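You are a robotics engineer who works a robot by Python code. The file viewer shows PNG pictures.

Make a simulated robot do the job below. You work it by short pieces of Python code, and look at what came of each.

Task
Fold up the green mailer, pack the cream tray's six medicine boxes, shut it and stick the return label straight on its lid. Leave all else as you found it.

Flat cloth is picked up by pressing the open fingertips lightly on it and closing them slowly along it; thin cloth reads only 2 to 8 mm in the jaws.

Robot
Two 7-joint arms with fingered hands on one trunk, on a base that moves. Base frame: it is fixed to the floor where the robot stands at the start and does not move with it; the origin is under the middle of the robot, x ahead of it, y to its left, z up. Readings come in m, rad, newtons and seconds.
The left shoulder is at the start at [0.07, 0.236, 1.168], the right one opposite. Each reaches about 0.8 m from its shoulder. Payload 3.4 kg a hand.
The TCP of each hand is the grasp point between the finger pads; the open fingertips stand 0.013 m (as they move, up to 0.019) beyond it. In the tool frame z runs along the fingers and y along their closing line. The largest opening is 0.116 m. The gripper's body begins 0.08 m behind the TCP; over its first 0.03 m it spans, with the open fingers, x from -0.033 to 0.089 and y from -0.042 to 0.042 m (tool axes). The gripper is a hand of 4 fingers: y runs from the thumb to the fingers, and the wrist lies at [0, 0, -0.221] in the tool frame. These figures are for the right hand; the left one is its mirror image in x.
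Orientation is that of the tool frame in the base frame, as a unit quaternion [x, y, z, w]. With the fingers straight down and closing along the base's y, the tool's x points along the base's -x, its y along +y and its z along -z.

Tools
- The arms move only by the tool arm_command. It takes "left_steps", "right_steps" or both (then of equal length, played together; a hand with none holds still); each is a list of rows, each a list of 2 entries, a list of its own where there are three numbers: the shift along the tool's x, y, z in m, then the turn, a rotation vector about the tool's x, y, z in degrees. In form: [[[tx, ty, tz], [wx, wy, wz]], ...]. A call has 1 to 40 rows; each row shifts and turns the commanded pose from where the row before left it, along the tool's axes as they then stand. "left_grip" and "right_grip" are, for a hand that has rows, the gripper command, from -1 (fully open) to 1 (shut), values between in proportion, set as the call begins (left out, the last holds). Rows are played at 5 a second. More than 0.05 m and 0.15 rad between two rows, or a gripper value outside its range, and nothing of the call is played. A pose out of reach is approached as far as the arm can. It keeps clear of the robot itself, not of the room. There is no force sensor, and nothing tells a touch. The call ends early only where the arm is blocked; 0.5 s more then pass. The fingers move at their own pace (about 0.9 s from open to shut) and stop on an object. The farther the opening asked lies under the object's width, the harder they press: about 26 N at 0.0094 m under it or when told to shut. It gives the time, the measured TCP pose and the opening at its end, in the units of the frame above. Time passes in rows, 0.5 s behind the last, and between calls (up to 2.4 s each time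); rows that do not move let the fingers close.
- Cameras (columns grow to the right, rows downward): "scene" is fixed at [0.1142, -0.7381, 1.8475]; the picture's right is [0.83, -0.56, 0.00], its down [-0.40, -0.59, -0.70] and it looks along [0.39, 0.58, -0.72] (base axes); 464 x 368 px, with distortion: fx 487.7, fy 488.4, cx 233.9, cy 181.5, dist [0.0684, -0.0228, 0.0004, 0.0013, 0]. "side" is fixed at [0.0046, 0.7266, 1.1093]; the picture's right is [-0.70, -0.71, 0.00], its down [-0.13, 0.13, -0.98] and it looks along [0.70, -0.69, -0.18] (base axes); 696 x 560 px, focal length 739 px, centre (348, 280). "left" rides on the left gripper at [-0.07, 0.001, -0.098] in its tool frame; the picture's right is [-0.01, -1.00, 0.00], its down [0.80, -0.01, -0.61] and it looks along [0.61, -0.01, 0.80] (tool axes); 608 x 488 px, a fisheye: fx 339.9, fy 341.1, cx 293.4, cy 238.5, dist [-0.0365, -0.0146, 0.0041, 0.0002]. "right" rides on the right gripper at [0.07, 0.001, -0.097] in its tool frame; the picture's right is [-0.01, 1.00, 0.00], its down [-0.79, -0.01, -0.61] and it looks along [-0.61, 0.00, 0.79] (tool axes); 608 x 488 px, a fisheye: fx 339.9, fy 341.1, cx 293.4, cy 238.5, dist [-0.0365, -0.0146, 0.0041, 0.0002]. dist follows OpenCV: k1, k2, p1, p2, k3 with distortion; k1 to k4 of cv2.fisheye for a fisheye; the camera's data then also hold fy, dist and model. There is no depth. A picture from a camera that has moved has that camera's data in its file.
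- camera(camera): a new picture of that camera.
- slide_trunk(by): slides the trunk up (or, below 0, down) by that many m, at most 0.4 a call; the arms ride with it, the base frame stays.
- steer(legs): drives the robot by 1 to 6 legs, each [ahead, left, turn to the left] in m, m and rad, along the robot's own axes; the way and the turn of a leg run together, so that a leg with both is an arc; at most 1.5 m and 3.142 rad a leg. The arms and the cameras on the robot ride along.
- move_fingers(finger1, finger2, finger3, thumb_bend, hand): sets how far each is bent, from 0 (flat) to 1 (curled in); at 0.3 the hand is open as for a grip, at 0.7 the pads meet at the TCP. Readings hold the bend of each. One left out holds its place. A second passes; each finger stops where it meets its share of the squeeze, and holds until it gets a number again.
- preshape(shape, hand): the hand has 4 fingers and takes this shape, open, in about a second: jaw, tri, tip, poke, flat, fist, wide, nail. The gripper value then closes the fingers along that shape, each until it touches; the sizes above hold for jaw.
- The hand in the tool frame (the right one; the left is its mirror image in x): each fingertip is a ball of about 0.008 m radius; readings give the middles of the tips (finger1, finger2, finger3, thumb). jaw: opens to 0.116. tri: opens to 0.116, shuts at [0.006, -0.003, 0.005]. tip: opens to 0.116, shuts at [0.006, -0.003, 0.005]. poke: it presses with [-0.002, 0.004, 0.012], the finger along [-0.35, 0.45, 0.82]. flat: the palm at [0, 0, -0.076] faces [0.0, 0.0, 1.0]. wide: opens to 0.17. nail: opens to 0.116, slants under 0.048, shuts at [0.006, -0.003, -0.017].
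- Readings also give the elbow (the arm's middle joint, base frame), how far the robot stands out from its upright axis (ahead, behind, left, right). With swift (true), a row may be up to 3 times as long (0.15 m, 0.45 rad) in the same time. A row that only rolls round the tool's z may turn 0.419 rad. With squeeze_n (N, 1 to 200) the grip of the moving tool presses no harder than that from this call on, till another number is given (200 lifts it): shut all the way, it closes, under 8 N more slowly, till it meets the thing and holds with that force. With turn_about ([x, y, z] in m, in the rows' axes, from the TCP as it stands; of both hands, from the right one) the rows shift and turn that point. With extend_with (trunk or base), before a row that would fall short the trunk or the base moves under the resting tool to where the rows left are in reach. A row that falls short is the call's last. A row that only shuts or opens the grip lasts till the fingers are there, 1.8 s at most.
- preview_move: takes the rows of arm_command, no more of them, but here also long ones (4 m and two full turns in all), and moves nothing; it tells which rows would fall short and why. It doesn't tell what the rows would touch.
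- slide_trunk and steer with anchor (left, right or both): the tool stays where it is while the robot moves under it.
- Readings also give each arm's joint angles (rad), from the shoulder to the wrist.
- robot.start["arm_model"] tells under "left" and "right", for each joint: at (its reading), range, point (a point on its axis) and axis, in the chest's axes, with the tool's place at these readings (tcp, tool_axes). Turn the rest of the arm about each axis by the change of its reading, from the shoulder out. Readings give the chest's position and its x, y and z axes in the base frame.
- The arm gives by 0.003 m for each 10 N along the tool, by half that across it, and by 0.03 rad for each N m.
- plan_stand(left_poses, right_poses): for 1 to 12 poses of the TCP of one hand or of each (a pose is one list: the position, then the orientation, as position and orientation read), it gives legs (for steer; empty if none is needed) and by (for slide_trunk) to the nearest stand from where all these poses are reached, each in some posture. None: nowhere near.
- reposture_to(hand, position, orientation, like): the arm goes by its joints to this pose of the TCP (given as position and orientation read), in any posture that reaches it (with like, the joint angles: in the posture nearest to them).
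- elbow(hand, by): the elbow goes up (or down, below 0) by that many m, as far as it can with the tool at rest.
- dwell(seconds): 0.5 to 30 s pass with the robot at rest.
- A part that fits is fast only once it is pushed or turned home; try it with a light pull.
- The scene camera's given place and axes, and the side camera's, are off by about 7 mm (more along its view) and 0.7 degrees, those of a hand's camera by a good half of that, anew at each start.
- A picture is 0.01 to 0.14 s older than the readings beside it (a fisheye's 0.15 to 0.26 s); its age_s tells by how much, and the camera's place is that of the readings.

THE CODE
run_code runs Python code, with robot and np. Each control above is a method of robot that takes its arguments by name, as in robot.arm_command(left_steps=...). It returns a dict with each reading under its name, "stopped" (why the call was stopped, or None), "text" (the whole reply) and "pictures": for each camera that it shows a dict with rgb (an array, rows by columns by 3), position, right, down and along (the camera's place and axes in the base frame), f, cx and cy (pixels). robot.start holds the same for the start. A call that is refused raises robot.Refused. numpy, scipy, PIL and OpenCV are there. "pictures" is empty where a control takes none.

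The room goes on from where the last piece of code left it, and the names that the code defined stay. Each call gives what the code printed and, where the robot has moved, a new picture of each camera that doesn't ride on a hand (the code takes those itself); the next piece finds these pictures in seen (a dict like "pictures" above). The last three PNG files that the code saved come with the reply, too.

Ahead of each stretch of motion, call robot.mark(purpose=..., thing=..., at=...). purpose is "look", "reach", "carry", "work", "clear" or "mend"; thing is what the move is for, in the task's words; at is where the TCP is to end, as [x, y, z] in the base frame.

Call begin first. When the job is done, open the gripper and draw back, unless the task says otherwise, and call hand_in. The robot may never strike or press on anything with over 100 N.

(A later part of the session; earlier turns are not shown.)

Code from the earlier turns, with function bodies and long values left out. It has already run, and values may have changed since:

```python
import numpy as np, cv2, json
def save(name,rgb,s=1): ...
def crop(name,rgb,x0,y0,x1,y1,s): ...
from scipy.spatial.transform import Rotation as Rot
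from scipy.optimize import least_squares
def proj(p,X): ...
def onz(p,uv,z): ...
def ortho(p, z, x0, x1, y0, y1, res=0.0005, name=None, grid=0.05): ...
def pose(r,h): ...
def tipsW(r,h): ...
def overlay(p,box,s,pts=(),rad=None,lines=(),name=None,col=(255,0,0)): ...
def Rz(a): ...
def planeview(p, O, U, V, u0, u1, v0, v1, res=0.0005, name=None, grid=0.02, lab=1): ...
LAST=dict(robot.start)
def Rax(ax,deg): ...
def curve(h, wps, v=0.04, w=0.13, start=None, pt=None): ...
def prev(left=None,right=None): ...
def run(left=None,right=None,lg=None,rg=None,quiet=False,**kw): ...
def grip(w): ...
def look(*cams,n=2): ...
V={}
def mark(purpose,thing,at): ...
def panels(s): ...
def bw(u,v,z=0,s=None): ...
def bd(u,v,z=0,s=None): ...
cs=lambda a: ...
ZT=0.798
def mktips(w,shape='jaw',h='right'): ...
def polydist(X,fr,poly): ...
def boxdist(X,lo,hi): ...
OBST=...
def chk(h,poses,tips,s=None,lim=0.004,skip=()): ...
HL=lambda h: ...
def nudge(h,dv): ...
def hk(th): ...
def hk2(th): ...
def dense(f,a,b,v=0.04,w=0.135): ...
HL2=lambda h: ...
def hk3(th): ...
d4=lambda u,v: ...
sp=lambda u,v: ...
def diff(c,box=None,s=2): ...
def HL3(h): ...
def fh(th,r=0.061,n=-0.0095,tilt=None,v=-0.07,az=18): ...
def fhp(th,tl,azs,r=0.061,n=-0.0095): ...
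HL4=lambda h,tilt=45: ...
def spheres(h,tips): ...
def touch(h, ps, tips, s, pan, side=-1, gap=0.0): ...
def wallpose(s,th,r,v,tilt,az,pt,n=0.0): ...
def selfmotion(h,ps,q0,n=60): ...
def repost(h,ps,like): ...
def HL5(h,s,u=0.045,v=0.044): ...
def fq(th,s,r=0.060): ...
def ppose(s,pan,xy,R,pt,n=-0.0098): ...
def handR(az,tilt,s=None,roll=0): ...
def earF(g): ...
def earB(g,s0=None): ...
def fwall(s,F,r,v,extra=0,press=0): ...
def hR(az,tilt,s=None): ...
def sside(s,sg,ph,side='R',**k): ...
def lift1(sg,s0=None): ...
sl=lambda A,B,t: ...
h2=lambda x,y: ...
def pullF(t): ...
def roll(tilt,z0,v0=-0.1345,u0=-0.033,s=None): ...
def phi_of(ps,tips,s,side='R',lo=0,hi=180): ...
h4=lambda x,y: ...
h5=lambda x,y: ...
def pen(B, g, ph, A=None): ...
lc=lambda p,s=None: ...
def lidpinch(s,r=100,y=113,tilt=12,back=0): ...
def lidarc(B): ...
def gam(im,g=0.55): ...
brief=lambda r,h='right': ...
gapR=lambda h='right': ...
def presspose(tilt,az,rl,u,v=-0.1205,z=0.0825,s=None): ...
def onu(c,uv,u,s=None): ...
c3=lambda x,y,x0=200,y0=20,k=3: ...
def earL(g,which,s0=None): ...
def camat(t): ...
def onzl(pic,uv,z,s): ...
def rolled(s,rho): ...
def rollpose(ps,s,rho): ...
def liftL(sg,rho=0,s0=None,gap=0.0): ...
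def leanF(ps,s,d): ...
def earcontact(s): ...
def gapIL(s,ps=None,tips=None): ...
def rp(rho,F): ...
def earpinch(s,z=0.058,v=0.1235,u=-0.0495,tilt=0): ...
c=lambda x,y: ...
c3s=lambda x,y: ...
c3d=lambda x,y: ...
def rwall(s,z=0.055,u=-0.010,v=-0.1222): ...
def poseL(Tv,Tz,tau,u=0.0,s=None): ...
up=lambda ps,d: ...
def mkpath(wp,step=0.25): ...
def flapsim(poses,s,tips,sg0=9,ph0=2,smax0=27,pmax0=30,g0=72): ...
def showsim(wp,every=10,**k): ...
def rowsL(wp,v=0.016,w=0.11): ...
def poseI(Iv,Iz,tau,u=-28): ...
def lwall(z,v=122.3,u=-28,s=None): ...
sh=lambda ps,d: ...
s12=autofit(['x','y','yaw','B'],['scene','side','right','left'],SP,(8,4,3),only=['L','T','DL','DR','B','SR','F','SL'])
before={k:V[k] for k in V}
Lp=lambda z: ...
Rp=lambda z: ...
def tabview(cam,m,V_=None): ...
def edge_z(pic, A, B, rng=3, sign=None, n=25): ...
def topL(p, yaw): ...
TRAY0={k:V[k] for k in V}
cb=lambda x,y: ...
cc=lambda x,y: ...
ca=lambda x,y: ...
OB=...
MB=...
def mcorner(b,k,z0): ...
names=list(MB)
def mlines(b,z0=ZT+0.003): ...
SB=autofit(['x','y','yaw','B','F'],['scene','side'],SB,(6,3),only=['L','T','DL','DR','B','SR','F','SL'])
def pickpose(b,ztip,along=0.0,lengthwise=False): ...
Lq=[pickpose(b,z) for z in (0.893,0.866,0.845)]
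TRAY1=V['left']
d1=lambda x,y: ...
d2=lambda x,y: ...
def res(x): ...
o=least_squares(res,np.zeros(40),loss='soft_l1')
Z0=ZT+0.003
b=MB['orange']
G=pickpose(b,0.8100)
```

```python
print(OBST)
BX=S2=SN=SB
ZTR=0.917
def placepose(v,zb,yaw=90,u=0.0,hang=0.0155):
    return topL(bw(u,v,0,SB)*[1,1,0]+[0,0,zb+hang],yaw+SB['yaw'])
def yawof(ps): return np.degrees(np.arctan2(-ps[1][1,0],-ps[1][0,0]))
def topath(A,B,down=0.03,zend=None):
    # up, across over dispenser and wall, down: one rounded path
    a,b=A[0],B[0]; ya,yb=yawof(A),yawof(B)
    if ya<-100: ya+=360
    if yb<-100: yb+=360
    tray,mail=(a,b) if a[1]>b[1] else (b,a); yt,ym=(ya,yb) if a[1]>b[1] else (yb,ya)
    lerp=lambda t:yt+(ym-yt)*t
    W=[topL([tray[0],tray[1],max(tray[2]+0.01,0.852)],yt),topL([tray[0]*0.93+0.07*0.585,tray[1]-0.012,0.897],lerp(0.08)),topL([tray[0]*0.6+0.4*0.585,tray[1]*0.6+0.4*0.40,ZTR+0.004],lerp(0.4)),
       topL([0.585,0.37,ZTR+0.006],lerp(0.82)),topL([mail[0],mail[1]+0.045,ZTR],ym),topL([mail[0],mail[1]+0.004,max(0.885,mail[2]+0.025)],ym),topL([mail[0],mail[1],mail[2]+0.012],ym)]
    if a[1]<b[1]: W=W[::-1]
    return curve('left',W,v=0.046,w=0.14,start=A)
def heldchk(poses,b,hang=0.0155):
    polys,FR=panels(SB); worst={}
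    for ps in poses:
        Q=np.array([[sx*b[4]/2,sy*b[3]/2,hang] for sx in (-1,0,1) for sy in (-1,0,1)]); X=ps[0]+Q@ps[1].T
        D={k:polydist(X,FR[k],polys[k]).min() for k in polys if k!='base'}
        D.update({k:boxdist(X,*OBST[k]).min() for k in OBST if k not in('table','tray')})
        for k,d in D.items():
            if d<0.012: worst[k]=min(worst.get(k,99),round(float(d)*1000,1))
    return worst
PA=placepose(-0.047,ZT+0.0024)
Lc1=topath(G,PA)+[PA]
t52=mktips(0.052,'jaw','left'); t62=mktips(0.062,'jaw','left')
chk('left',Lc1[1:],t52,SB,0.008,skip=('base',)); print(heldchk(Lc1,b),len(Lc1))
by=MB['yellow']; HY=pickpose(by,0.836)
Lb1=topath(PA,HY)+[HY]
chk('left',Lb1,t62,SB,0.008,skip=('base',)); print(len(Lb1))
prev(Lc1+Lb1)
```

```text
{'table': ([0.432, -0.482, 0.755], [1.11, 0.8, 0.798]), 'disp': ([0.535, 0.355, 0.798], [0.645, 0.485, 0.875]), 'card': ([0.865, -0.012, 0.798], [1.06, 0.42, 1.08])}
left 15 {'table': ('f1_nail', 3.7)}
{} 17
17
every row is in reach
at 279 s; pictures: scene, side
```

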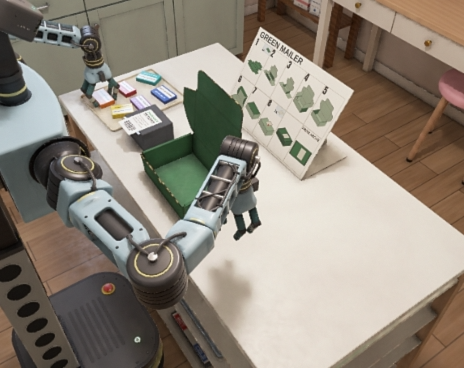

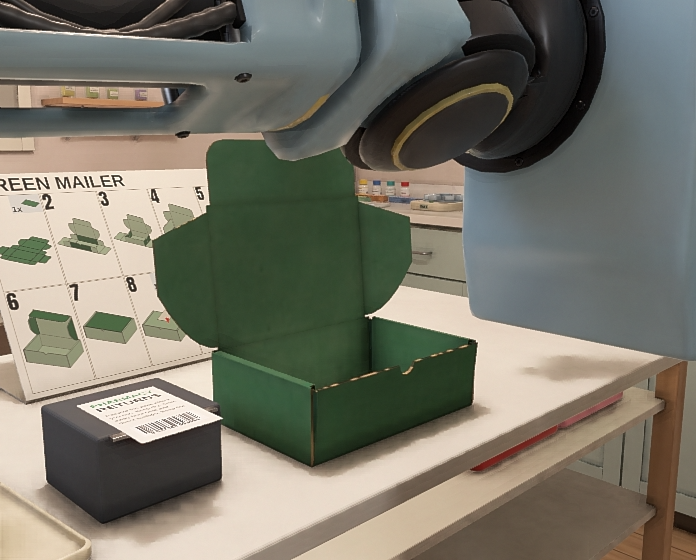

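```python
def pack(name,Lc,PA,wopen,nxt,Lb,wnext):
    mark('carry','medicine box (%s)'%name,PA[0]); w0=LAST['left_width']
    if not run(Lc): return False
    look('left',n=1); save('a.png',V['left']['rgb'],1.3)
    if abs(LAST['left_width']-w0)>0.004 or np.linalg.norm(pose(LAST,'left')[0]-PA[0])>0.006: print('check!'); return False
    mark(*nxt,Lb[-1][0])
    return run([PA]+Lb,lg=grip(wopen))
if pack('orange',Lc1,PA,0.062,('reach','medicine box (yellow)'),Lb1,0.062):
    look('left','scene'); overlay(V['left'],(0,0,608,488),2,lines=sum([mlines(MB[n]) for n in names[1:]],[]),name='b.png')
    crop('c.png',V['scene']['rgb'],75,60,275,230,5)
```

```text
t 283.6
left p [0.584  0.1098 0.8167] err mm [ 0.4 -0.5  0.8] deg [0.  0.  0.2] w 0.046 q [ 1.24 -0.08 -1.56  1.31 -1.9   1.52  1.38] elb [0.5  0.4  1.06]
check!
at 284 s; pictures: scene, side, a.png
```

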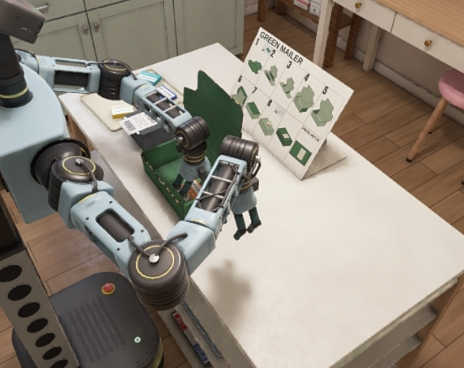

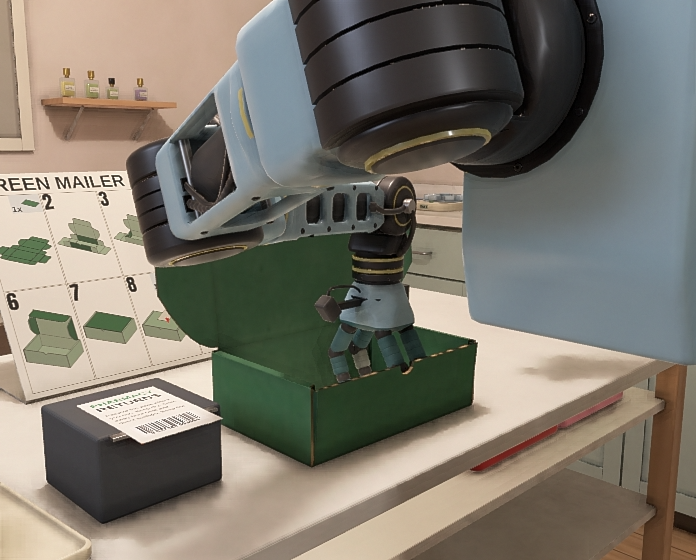

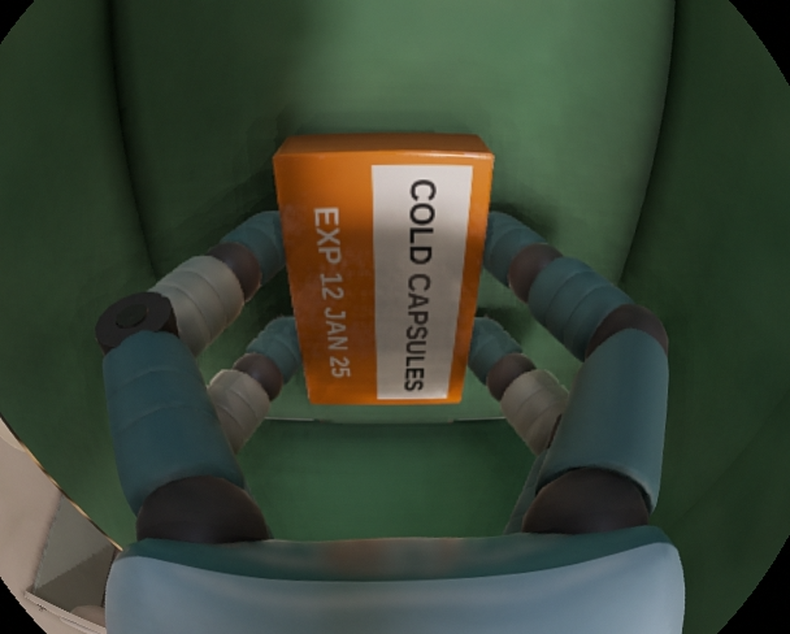

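```python
look('left',n=10)
crop('a.png',gam(V['left']['rgb']),195,305,400,345,6)
im=planeview(V['left'],bw(0,-0.1183,0,SB),np.array([0,0,1.]),bd(1,0,0,SB)*-1,-0.015,0.02,-0.075,0.075,res=0.00012,grid=0.005); save('b.png',gam(im))
```

```text
at 284 s; pictures: a.png, b.png
```

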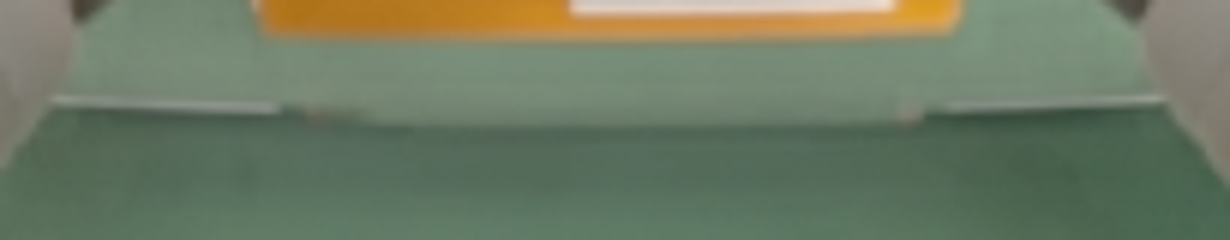

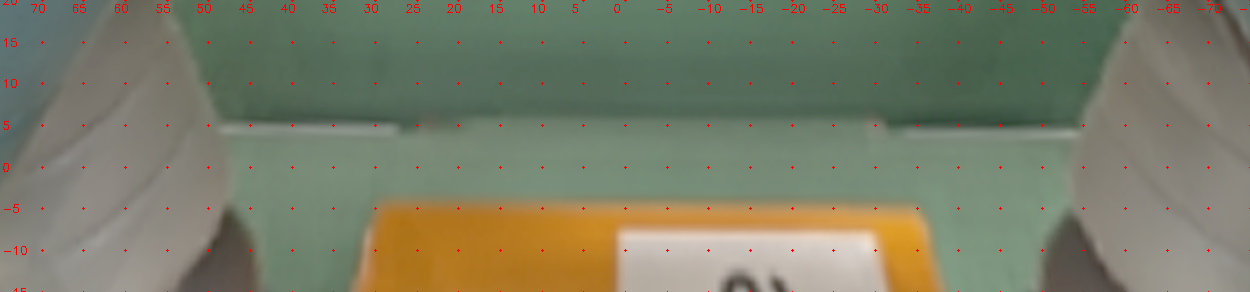

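```python
look('side',n=10)
for nm,VV,s_ in (('before',before,s12),('now',V,SB)):
    pic=VV['side']
    for lab,A,B in (('L inner',bw(-0.072,0.1185,0.082,s_),bw(-0.045,0.1185,0.082,s_)),('L outer',bw(-0.072,0.127,0.079,s_),bw(-0.045,0.127,0.079,s_)),
                    ('R inner',bw(-0.072,-0.1205,0.082,s_),bw(-0.045,-0.1205,0.082,s_)),('F top L',bw(-0.0875,0.11,0.080,s_),bw(-0.0875,0.07,0.080,s_)),('F top R',bw(-0.0875,-0.07,0.080,s_),bw(-0.0875,-0.10,0.080,s_)),
                    ('bottom L',bw(-0.07,0.1262,0.0,s_),bw(-0.02,0.1262,0.0,s_))):
        zs,pr,g=edge_z(pic,A,B,4); print(nm,lab,'max+ %.1f (%.1f)  max- %.1f (%.1f)'%(zs[g.argmax()],g.max(),zs[g.argmin()],g.min()))
A=np.hstack([gam(before['side']['rgb'])[365:410,290:330],gam(V['side']['rgb'])[366:411,288:328]]); save('b.png',A,12)
A=np.hstack([gam(before['side']['rgb'])[320:360,450:490],gam(V['side']['rgb'])[321:361,448:488]]); save('c.png',A,12)
```

```text
before L inner max+ 0.5 (10.6)  max- -1.1 (-3.8)
before L outer max+ 0.7 (10.6)  max- 2.0 (-22.4)
before R inner max+ 0.4 (116.4)  max- 2.3 (-20.1)
before F top L max+ -1.3 (42.9)  max- 0.4 (-44.1)
before F top R max+ -1.3 (48.1)  max- 0.6 (-49.0)
before bottom L max+ 2.5 (7.7)  max- 0.7 (-36.4)
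now L inner max+ 0.0 (4.7)  max- -1.5 (-2.0)
now L outer max+ 1.0 (8.2)  max- 2.3 (-13.5)
now R inner max+ 0.8 (90.7)  max- 2.7 (-16.5)
now F top L max+ -1.0 (8.3)  max- 1.5 (-8.6)
now F top R max+ -1.1 (57.0)  max- 0.8 (-53.5)
now bottom L max+ 3.1 (9.4)  max- 1.3 (-51.4)
at 284 s; pictures: b.png, c.png
```

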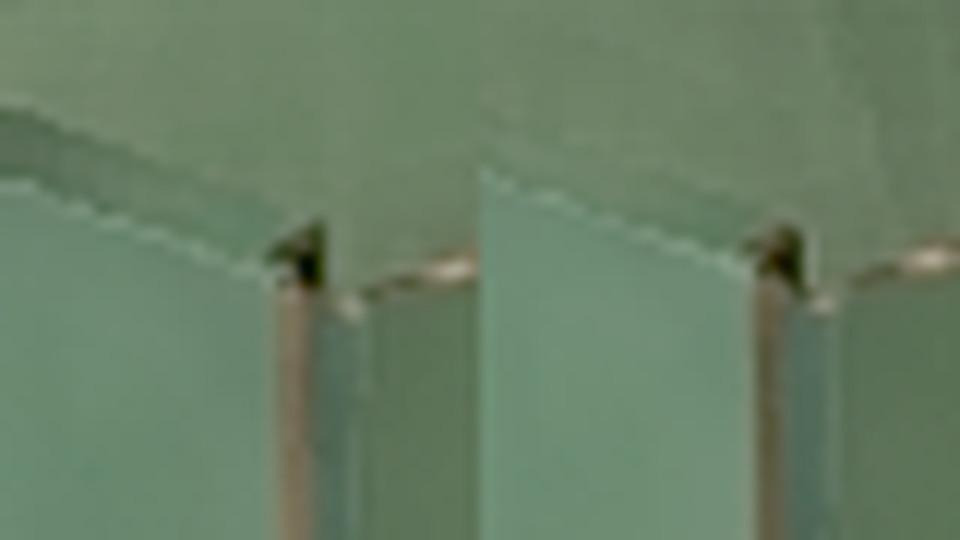

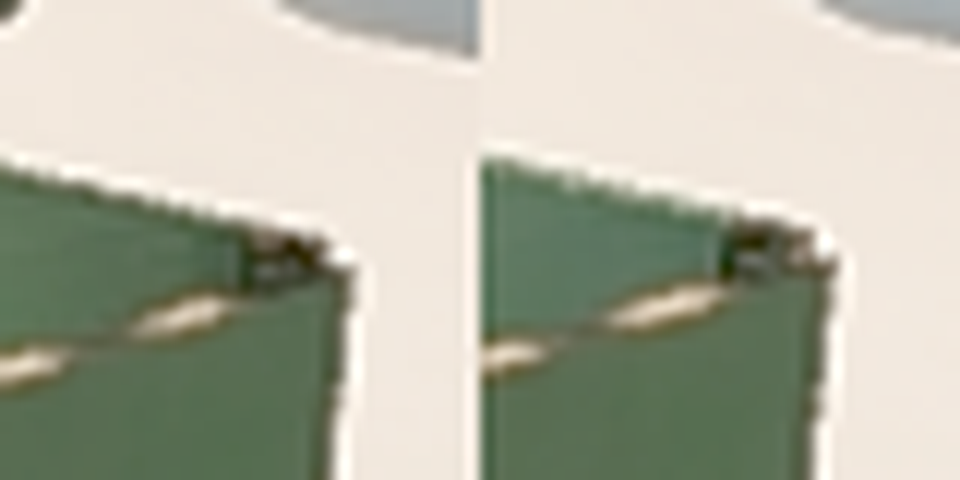

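```python
def pack(name,Lc,PA,wopen,nxt,Lb,wmin):
    mark('carry','medicine box (%s)'%name,PA[0])
    if not run(Lc): return False
    look('left',n=1); save('a.png',V['left']['rgb'],1.3)
    if LAST['left_width']<wmin or np.linalg.norm(pose(LAST,'left')[0]-PA[0])>0.006: print('check!'); return False
    mark(*nxt,Lb[-1][0])
    return run([PA]+Lb,lg=grip(wopen))
mark('reach','medicine box (yellow)',HY[0])
run([PA]+Lb1,lg=grip(0.061))
look('left','scene'); overlay(V['left'],(0,0,608,488),2,lines=sum([mlines(MB[n]) for n in names[1:]],[]),name='b.png')
crop('c.png',V['scene']['rgb'],75,60,275,230,5)
```

```text
t 288.9
left p [0.5766 0.5696 0.8414] err mm [ 0.6 -1.   0.4] deg [0.1 0.1 0.2] w 0.0609 q [ 1.06  1.4  -1.29  2.01 -1.75  1.4   1.88] elb [0.32 0.72 1.12]
at 289 s; pictures: scene, side, b.png, c.png
```

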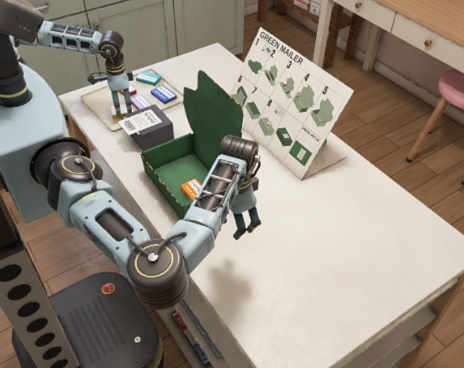

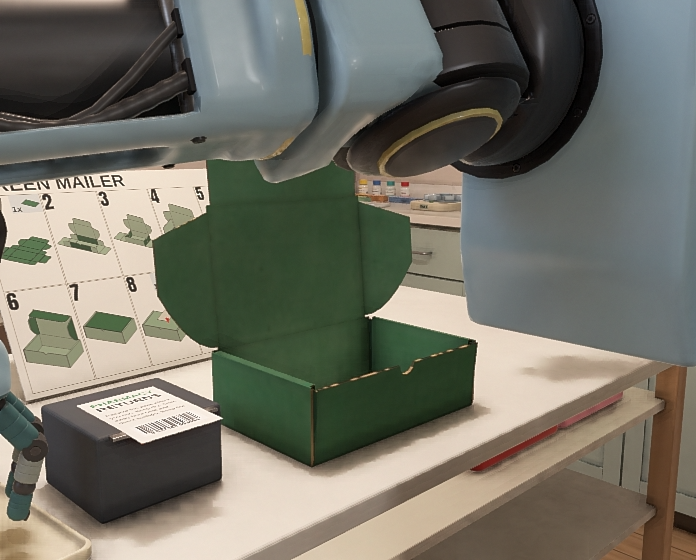

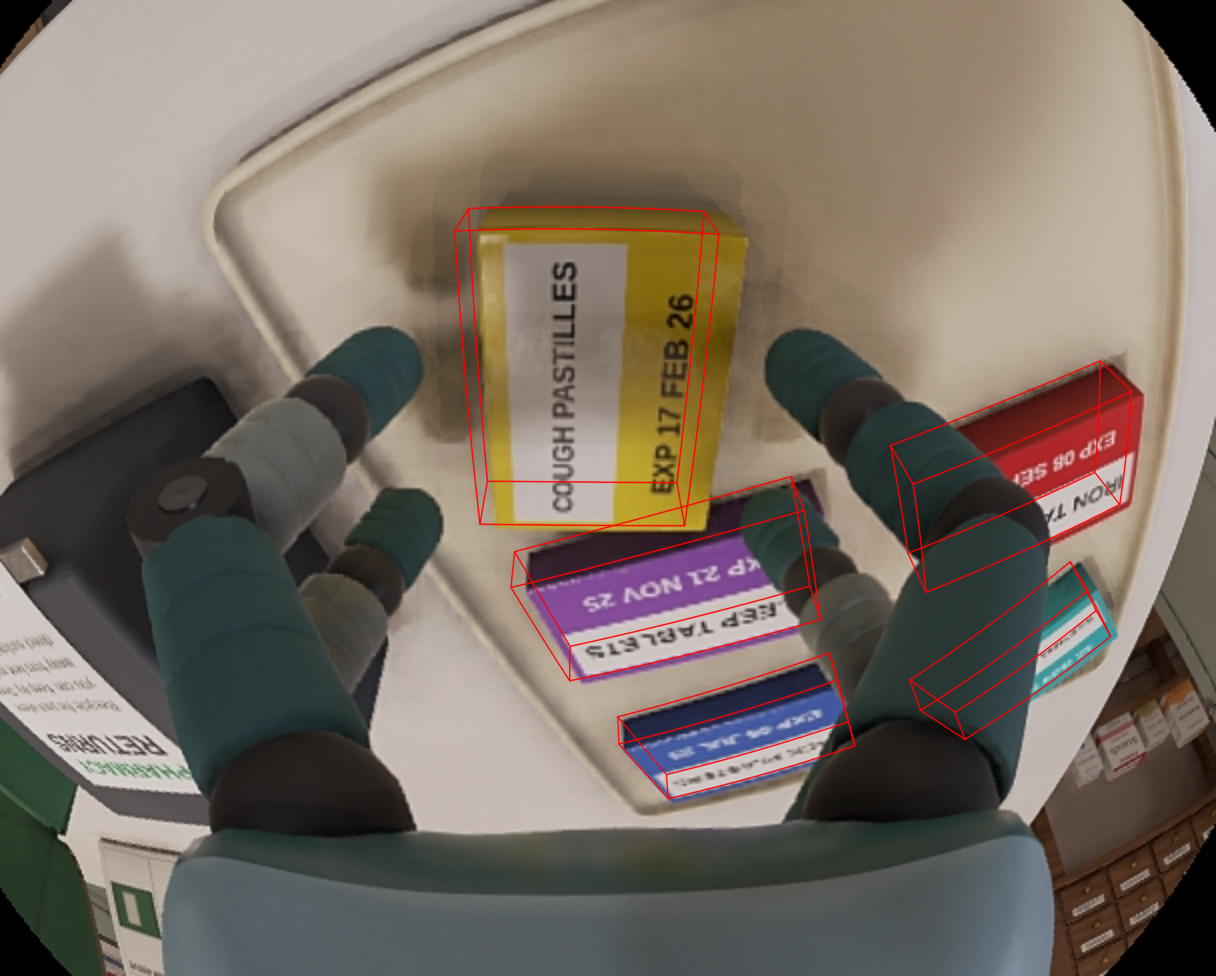

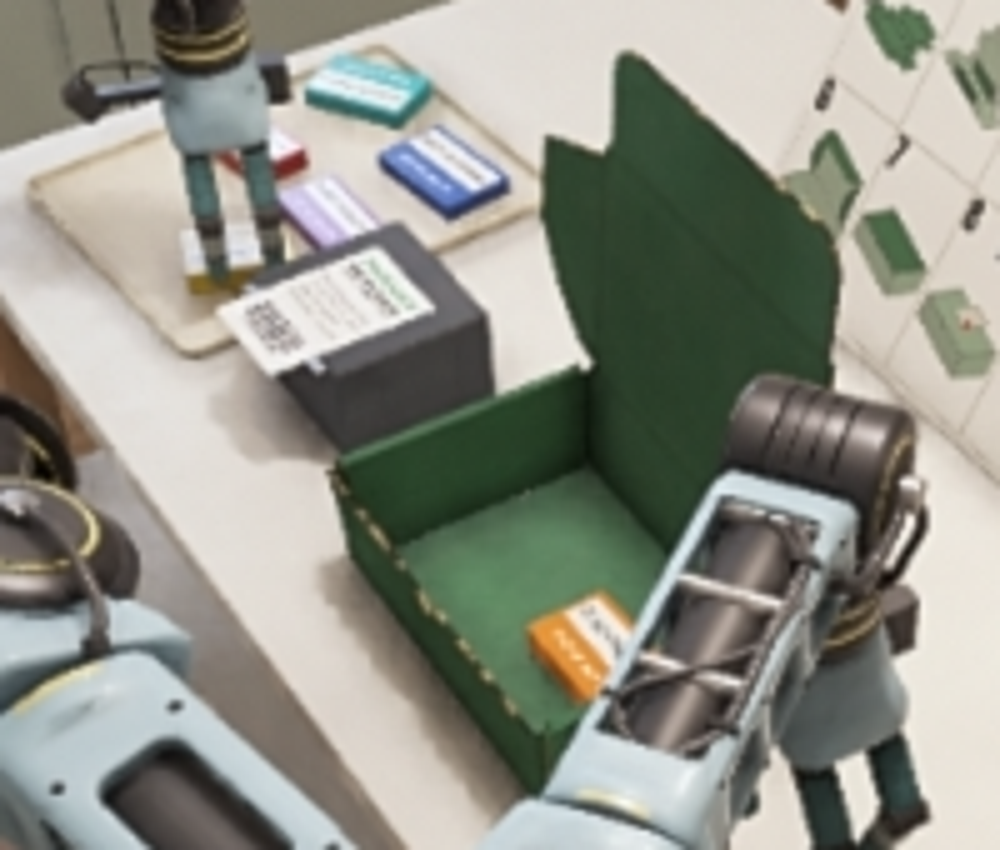

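```python
TRAY0['left2']=V['left']; e2=lambda x,y:('left2',h2(x,y))
OB['yellow']+=[((-1,1,1),e2(480,236)),((1,1,1),e2(748,237)),((1,-1,1),e2(708,530)),((-1,-1,1),e2(499,530)),((1,1,0),e2(730,212))]
OB['purple']+=[((-1,-1,0),e2(528,551)),((-1,-1,1),e2(526,586)),((1,-1,1),e2(583,683)),((-1,1,0),e2(813,478))]
OB['blue']+=[((-1,-1,0),e2(622,716)),((-1,-1,1),e2(623,745)),((1,-1,1),e2(669,799)),((-1,1,0),e2(825,662)),((-1,1,1),e2(836,690))]
OB['red']+=[((-1,1,0),e2(1113,361)),((-1,1,1),e2(1143,393)),((1,1,1),e2(1135,507))]
def adj(p,w,t):
    A=np.array([p['right'],p['down'],p['along']]).T; B=A@Rot.from_rotvec(np.radians(w)).as_matrix(); q=dict(p)
    q.update(right=B[:,0],down=B[:,1],along=B[:,2],position=np.array(p['position'])+A@np.array(t)/1000); return q
def res(x):
    r=[]; e=x[36:]; z0=ZT+0.003+e[0]/1000; off={'scene':np.array([e[1],e[2],0])/1000,'left':0,'left1':e[9:12]/1000,'left2':e[12:15]/1000}
    cams={k:(TRAY0[k] if k=='scene' else adj(TRAY0[k],e[3:6],e[6:9])) for k in off}
    for i,n in enumerate(names):
        b=np.array(MB[n])+x[6*i:6*i+6]*[.001,.001,1,.001,.001,.001]
        for k,(cam,uv) in OB[n]: r+=list((proj(cams[cam],mcorner(b,k,z0)+off[cam])[0]-uv))
    return np.r_[r,x[:36]*0.01,e[0]*0.3,e[1:3]*0.1,e[3:6]*0.7,e[6:9]*0.2,e[9:]*0.5]
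o=least_squares(res,np.zeros(51),loss='soft_l1'); e=o.x[36:]; print(np.round(e,2),np.round(o.fun[:-51].std(),2))
MB2={n:np.array(MB[n])+o.x[6*i:6*i+6]*[.001,.001,1,.001,.001,.001] for i,n in enumerate(names)}
for n in names: print(n,np.round(MB2[n],4))
```

```text
[ 1.41 -1.97  5.72 -0.16  0.19 -0.1  -1.68 -2.83  1.28 -0.04  0.73 -2.8  -0.07  0.1  -0.06] 0.87
orange [0.5467 0.6786 1.5238 0.0515 0.084  0.0173]
red [0.6383 0.6859 7.8262 0.0445 0.0747 0.0171]
teal [ 0.7401  0.7038 32.6255  0.049   0.0797  0.0149]
yellow [ 0.5747  0.575  72.1203  0.0491  0.0711  0.0175]
purple [0.6474 0.5783 1.7208 0.0458 0.0794 0.0136]
blue [0.7402 0.5849 7.5292 0.0546 0.0834 0.011 ]
at 289 s; pictures: none, as the robot has not moved
```

```python
MB=MB2; Z0=0.8022; LADJ=(e[3:6].copy(),e[6:9].copy())
def VL(): return adj(V['left'],*LADJ)
def pick(name,G,above):
    mark('reach','medicine box (%s)'%name,G[0])
    run([above,G],quiet=True); run([G],lg=1,squeeze_n=12)
    return pose(LAST,'left')[0][2]-Z0
def plancarry(name,G,PA,HN,hang=0.0145):
    b=MB[name]; Lc=topath(G,PA)+[PA]; Lb=topath(PA,HN)+[HN]
    chk('left',Lc[1:-2],mktips(b[3],'jaw','left'),SB,0.006,skip=('base','table')); print('held',heldchk(Lc,b,hang),len(Lc),len(Lb))
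    chk('left',[PA]+Lb,mktips(b[3]+0.012,'jaw','left'),SB,0.006,skip=('base','table'))
    return Lc,Lb
b=MB['yellow']; G=pickpose(b,0.8105)
hang=pick('yellow',G,pickpose(b,0.822)); print(hang)
PA=placepose(0.045,ZT+0.0024,hang=hang-0.0003); HN=pickpose(MB['purple'],0.836)
Lc,Lb=plancarry('yellow',G,PA,HN)
if LAST['left_width']>0.04 and prev(Lc+Lb):
    if pack('yellow',Lc,PA,0.060,('reach','medicine box (purple)'),Lb,0.038):
        look('left','scene'); overlay(VL(),(0,0,608,488),2,lines=sum([mlines(MB[n],Z0) for n in ('red','teal','purple','blue')],[]),name='b.png')
        crop('c.png',V['scene']['rgb'],75,60,275,230,4)
```

```text
t 290.8
left p [0.5752 0.574  0.8186] err mm [ 0.5 -1.   3.1] deg [ 0.   0.  -0.1] w 0.0484 q [ 1.01  1.39 -1.31  1.99 -1.78  1.34  1.87] elb [0.32 0.72 1.12]
0.01639999999999997
held {} 15 12
every row is in reach
t 294.8
left p [0.5855 0.2005 0.8173] err mm [ 0.5 -1.8  0.8] deg [-0.1  0.2  0.2] w 0.0443 q [ 1.2   0.25 -1.51  1.65 -1.93  1.57  1.37] elb [0.5  0.5  1.05]
t 299.0
left p [0.6488 0.5791 0.8394] err mm [ 1.4  0.8 -1.6] deg [-0.2 -0.  -0.3] w 0.0599 q [ 1.12  1.18 -1.28  1.69 -1.75  1.46  0.52] elb [0.37 0.7  1.1 ]
at 299 s; pictures: scene, side, a.png, b.png, c.png
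```

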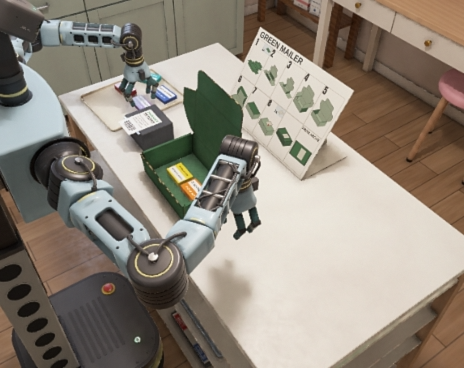

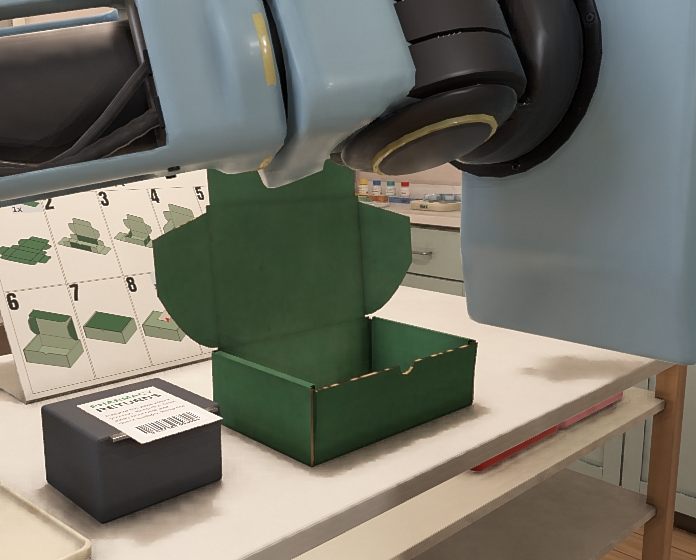

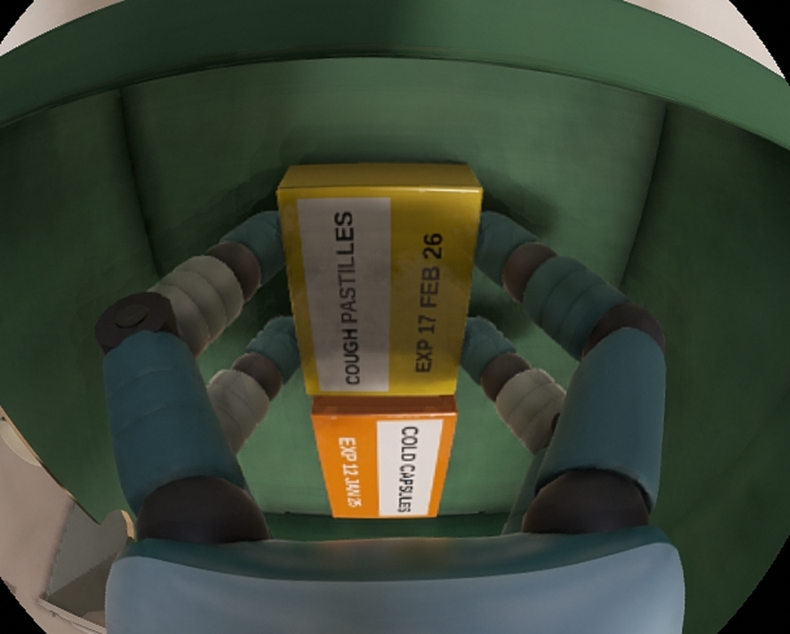

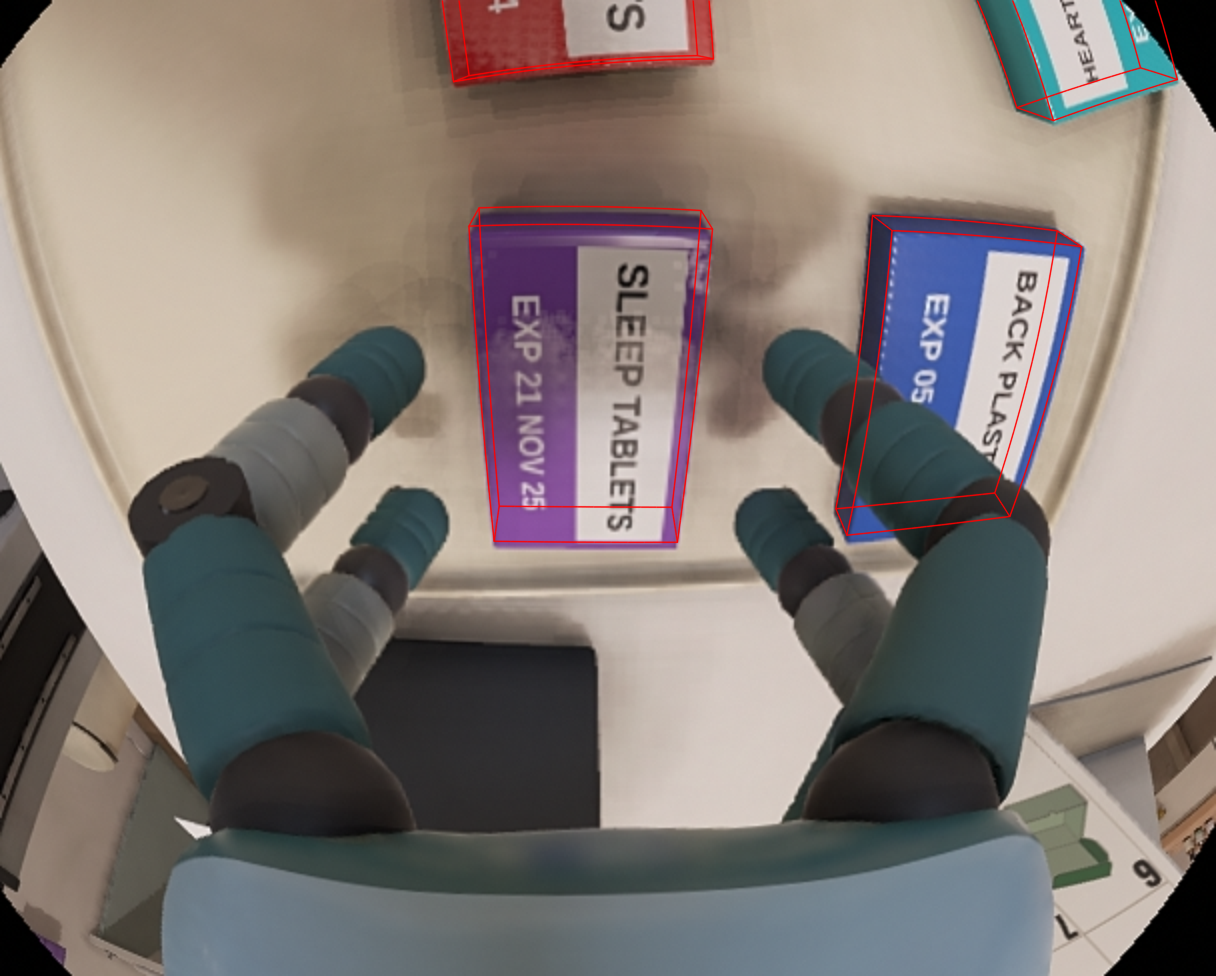

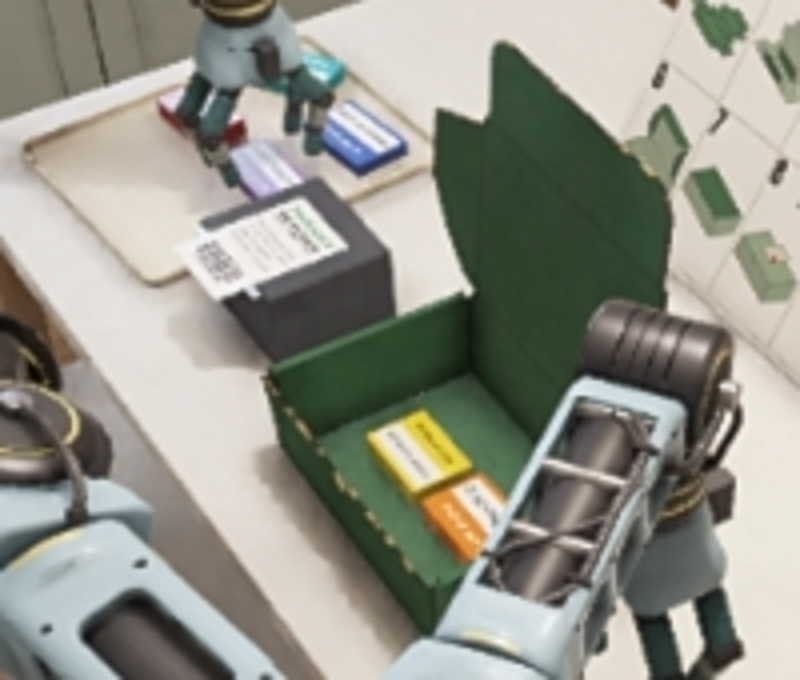

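```python
Z0=0.803
b=MB['purple']; G=pickpose(b,0.8115,along=-0.001)
hang=pick('purple',G,pickpose(b,0.822,along=-0.001)); print(hang)
PA=placepose(-0.047,ZT+0.0024+MB['orange'][5],hang=hang); HN=pickpose(MB['red'],0.8118)
Lc,Lb=plancarry('purple',G,PA,HN)
Lb=Lb[:-1]+[pickpose(MB['red'],0.822),HN]
print([np.round(p[0],3) for p in Lb[-5:]])
if LAST['left_width']>0.036 and prev(Lc+Lb):
    if pack('purple',Lc,PA,0.060,('reach','medicine box (red)'),Lb,0.034):
        look('left','scene'); overlay(VL(),(0,0,608,488),2,lines=sum([mlines(MB[n],0.8022) for n in ('red','teal','blue')],[]),name='b.png')
        crop('c.png',V['scene']['rgb'],75,60,275,230,4)
```

```text
t 300.9
left p [0.6486 0.5767 0.8194] err mm [ 1.2 -0.6  2.9] deg [-0.1 -0.1 -0.3] w 0.0462 q [ 1.09  1.16 -1.3   1.67 -1.78  1.41  0.52] elb [0.37 0.7  1.1 ]
0.01639999999999997
held {} 15 16
[array([0.627, 0.635, 0.913]), array([0.635, 0.675, 0.895]), array([0.638, 0.686, 0.852]), array([0.638, 0.686, 0.827]), array([0.638, 0.686, 0.817])]
every row is in reach
t 304.4
left p [0.5849 0.108  0.8345] err mm [ 1.3 -2.3  0.4] deg [0.2 0.2 0.1] w 0.0 q [ 1.28 -0.08 -1.53  1.33 -1.87  1.56  1.4 ] elb [0.51 0.41 1.07]
check!
at 304 s; pictures: scene, side, a.png
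```

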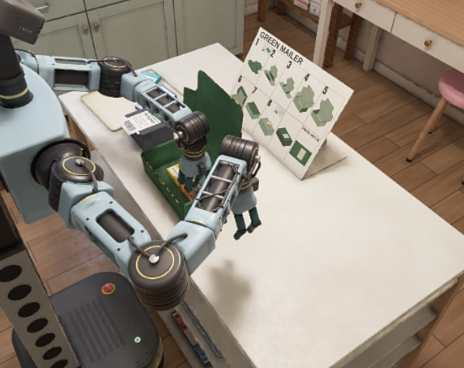

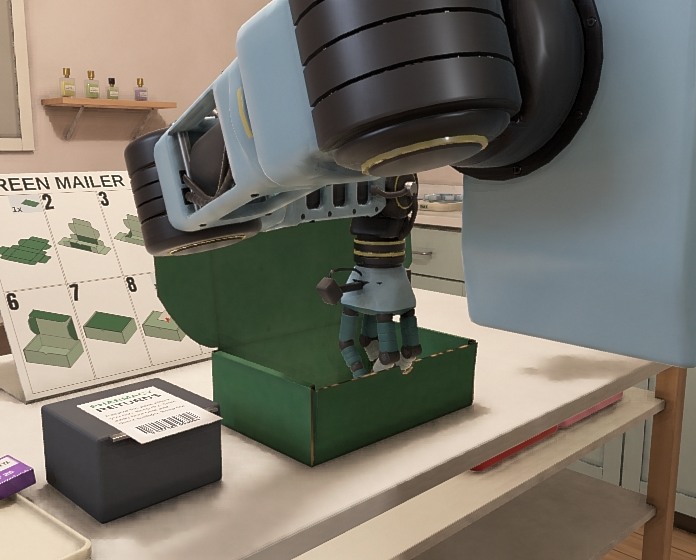

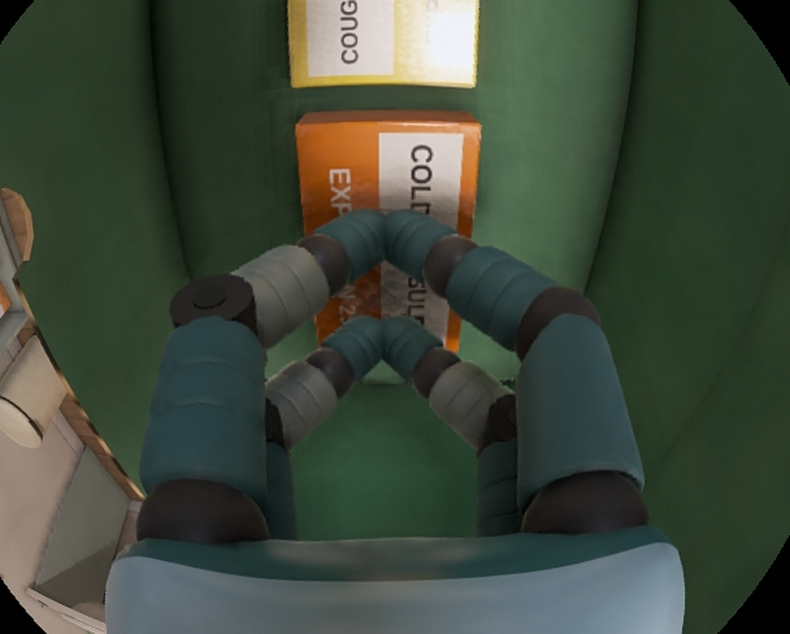

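```python
HN=topL([0.625,0.585,0.89],90)
Lb=curve('left',[topL([PA[0][0],PA[0][1]+0.004,0.885],89),topL([PA[0][0],PA[0][1]+0.045,ZTR],89),topL([0.585,0.37,ZTR+0.006],90),topL([0.615,0.54,ZTR],90),HN],v=0.046,w=0.14)
chk('left',Lb,t62,SB,0.006,skip=('base','table'))
mark('mend','medicine box (purple)',HN[0])
run(Lb,lg=grip(0.064))
look(n=4); overlay(VL(),(0,0,608,488),2,lines=sum([mlines(MB[n],0.8022) for n in ('red','teal','blue')],[]),name='b.png')
crop('c.png',V['scene']['rgb'],75,60,195,150,8); crop('a.png',V['side']['rgb'],0,400,150,560,6)
```

```text
t 307.3
left p [0.6248 0.5841 0.8912] err mm [-0.2 -0.9  1.2] deg [-0.2  0.2  0. ] w 0.0638 q [ 1.21  1.29 -1.26  1.82 -1.67  1.56  0.52] elb [0.35 0.71 1.12]
at 307 s; pictures: scene, side, b.png, c.png, a.png
```

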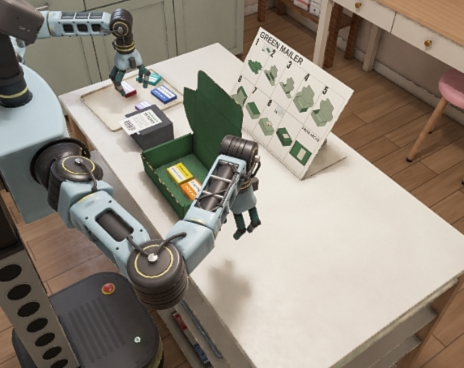

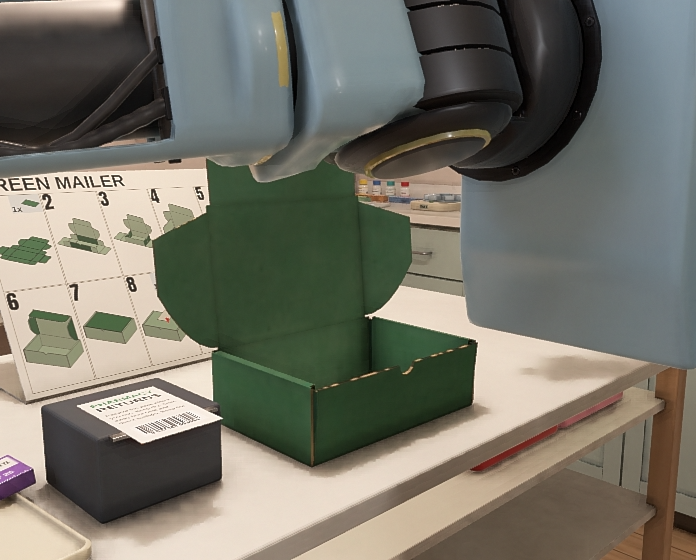

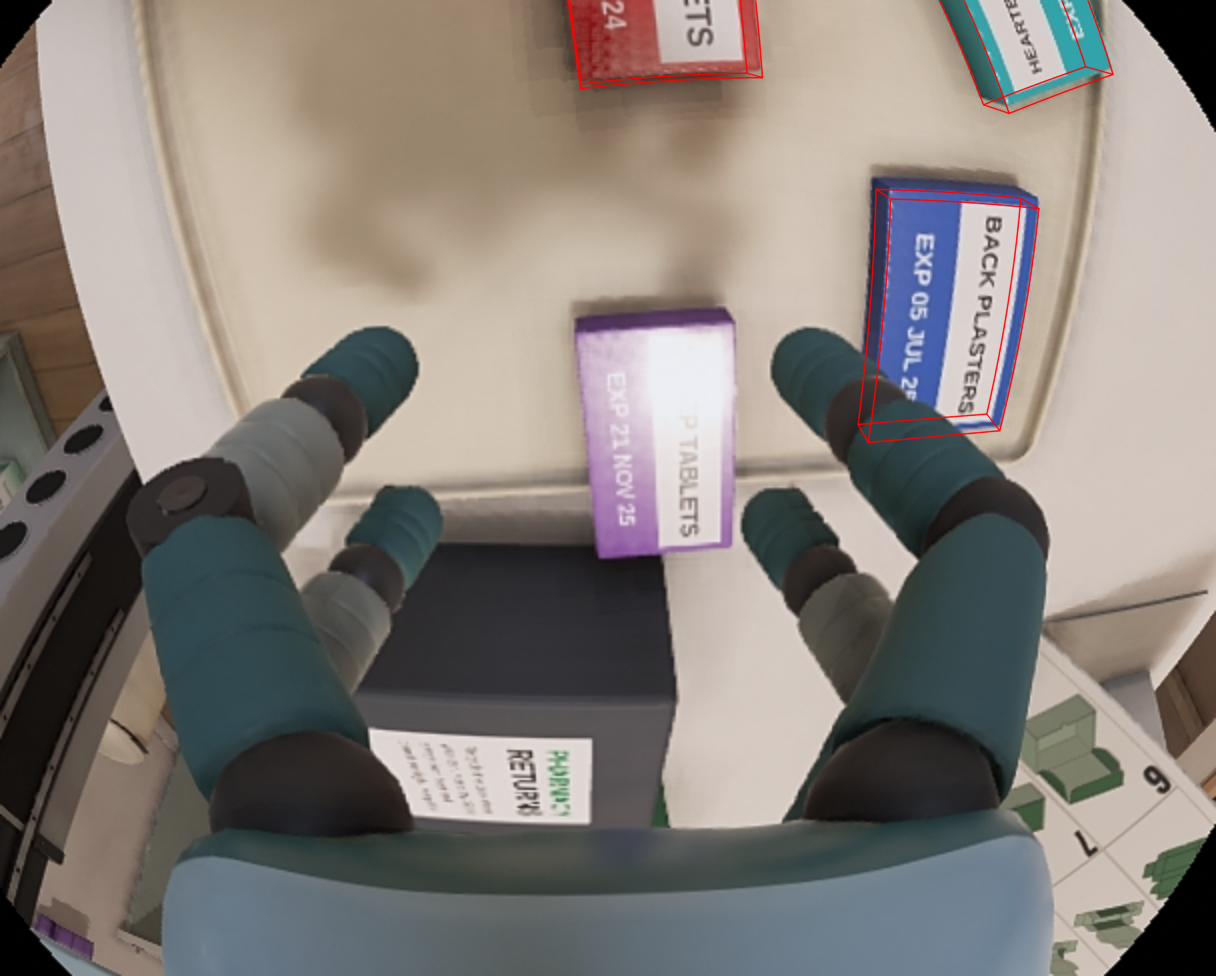

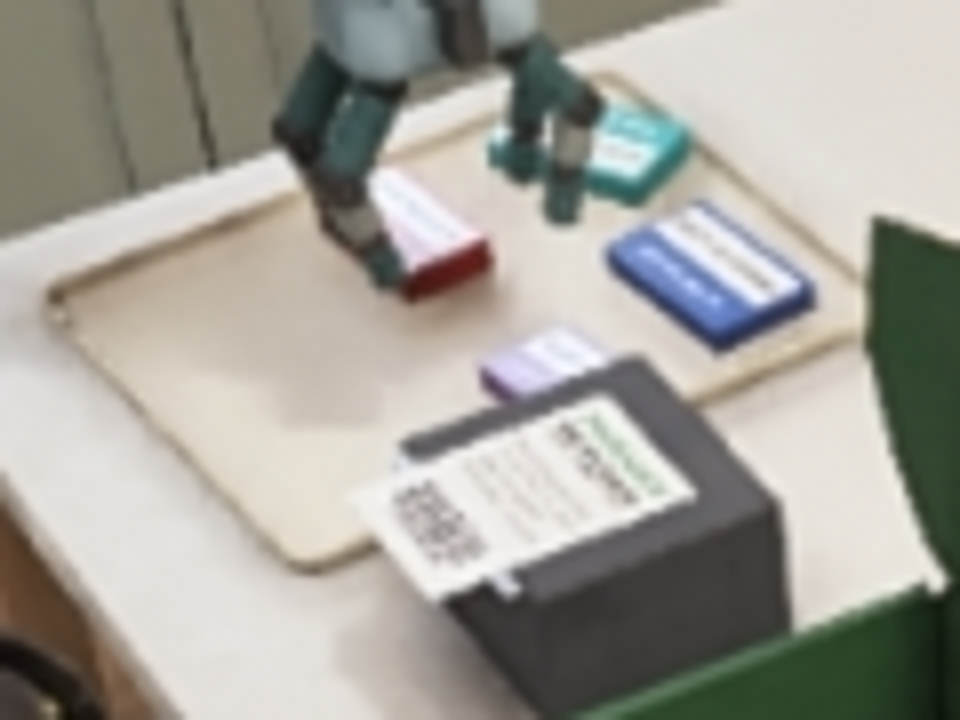

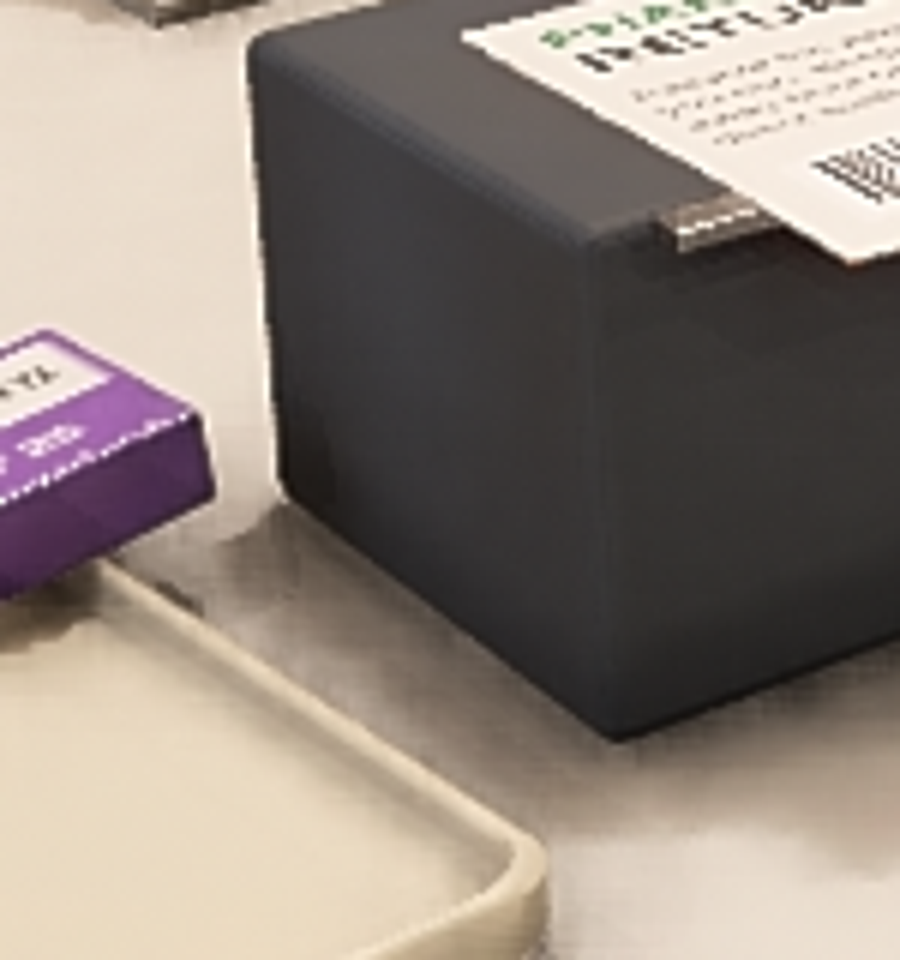

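```python
sd=lambda x,y:c3(x,y,0,400,6)
obp=[((-1,1,1),VL(),h2(577,334)),((1,1,1),VL(),h2(735,322)),((1,-1,1),VL(),h2(733,547)),((-1,-1,1),VL(),h2(598,559)),((-1,1,0),VL(),h2(575,317)),((1,1,0),VL(),h2(727,307)),
     ((1,-1,1),V['side'],sd(48,329)),((-1,-1,1),V['side'],sd(198,415)),((-1,-1,0),V['side'],sd(215,497))]
def pcorner(x,k): return x[:3]+Rz(x[3])@Rax([1,0,0],x[4])@np.array([k[0]*x[5]/2,k[1]*x[6]/2,k[2]*x[7]])
x0=np.array([0.645,0.543,0.809,4,-9,0.0458,0.0794,0.0136]); scl=np.array([.001,.001,.001,1,1,.001,.001,.001])
def res(d):
    x=x0+d*scl; r=[]
    for k,p,uv in obp: r+=list(proj(p,pcorner(x,k))[0]-uv)
    return np.r_[r,d[5:]*0.7]
o=least_squares(res,np.zeros(8),loss='soft_l1'); xp=x0+o.x*scl; print(np.round(xp,4),np.round(o.fun,1))
print([np.round(pcorner(xp,k),4) for k in ((-1,1,0),(-1,-1,0),(0,0,0))])
print('rim',onz(V['side'],sd(105,562),0.811),onz(V['side'],sd(105,562),0.813), np.round(onz(VL(),h2(560,490),0.812),4))
```

```text
[ 0.6476  0.5385  0.8071  6.208  -6.4908  0.0455  0.0797  0.0136] [-1.1 -0.6  0.3 -0.1 -0.2  1.1  0.4  0.4  0.4  0.6 -0.   0.3 -0.5  0.7 -0.2  0.3 -0.2  0.5 -0.2  0.2 -0. ]
[array([0.6207, 0.5754, 0.8026]), array([0.6293, 0.4967, 0.8116]), array([0.6476, 0.5385, 0.8071])]
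rim [[0.6218 0.5151 0.811 ]] [[0.6177 0.5165 0.813 ]] [[0.6159 0.5176 0.812 ]]
at 307 s; pictures: none, as the robot has not moved
```

```python
Rp_=Rz(xp[3])@Rax([1,0,0],xp[4]); Rh=Rp_@topL([0,0,0],90)[1]
gp=lambda h:(xp[:3]+Rp_@np.array([0,0.007,h+0.005]),Rh)
G=gp(0.0068)
La_=curve('left',[gp(0.035),G],v=0.022,w=0.1)
chk('left',La_,mktips(0.06,'jaw','left'),SB,0.004)
mark('mend','medicine box (purple)',G[0])
run(La_,lg=grip(0.06))
run([G]*9,lg=1,squeeze_n=12); print(gapR('left'),[np.round(p,4) for p in tipsW(LAST,'left')])
look('left'); save('a.png',V['left']['rgb'],1.5)
```

```text
left 4 {'table': ('f1_nail', 3.7)}
t 308.9
left p [0.6481 0.5462 0.8209] err mm [ 1.4 -0.6  2.8] deg [0.2 0.  0. ] w 0.0596 q [ 1.09  1.16 -1.29  1.69 -1.69  1.36  0.61] elb [0.37 0.7  1.09]
t 310.8
left p [0.6478 0.5461 0.821 ] err mm [ 1.1 -0.7  2.9] deg [0.1 0.2 0.1] w 0.0411 q [ 1.09  1.16 -1.29  1.69 -1.69  1.36  0.61] elb [0.37 0.7  1.09]
56.0 [array([0.6174, 0.5612, 0.815 ]), array([0.6206, 0.5236, 0.8181]), array([0.6773, 0.5292, 0.8187]), array([0.672 , 0.5674, 0.8151])]
at 311 s; pictures: scene, side, a.png
```

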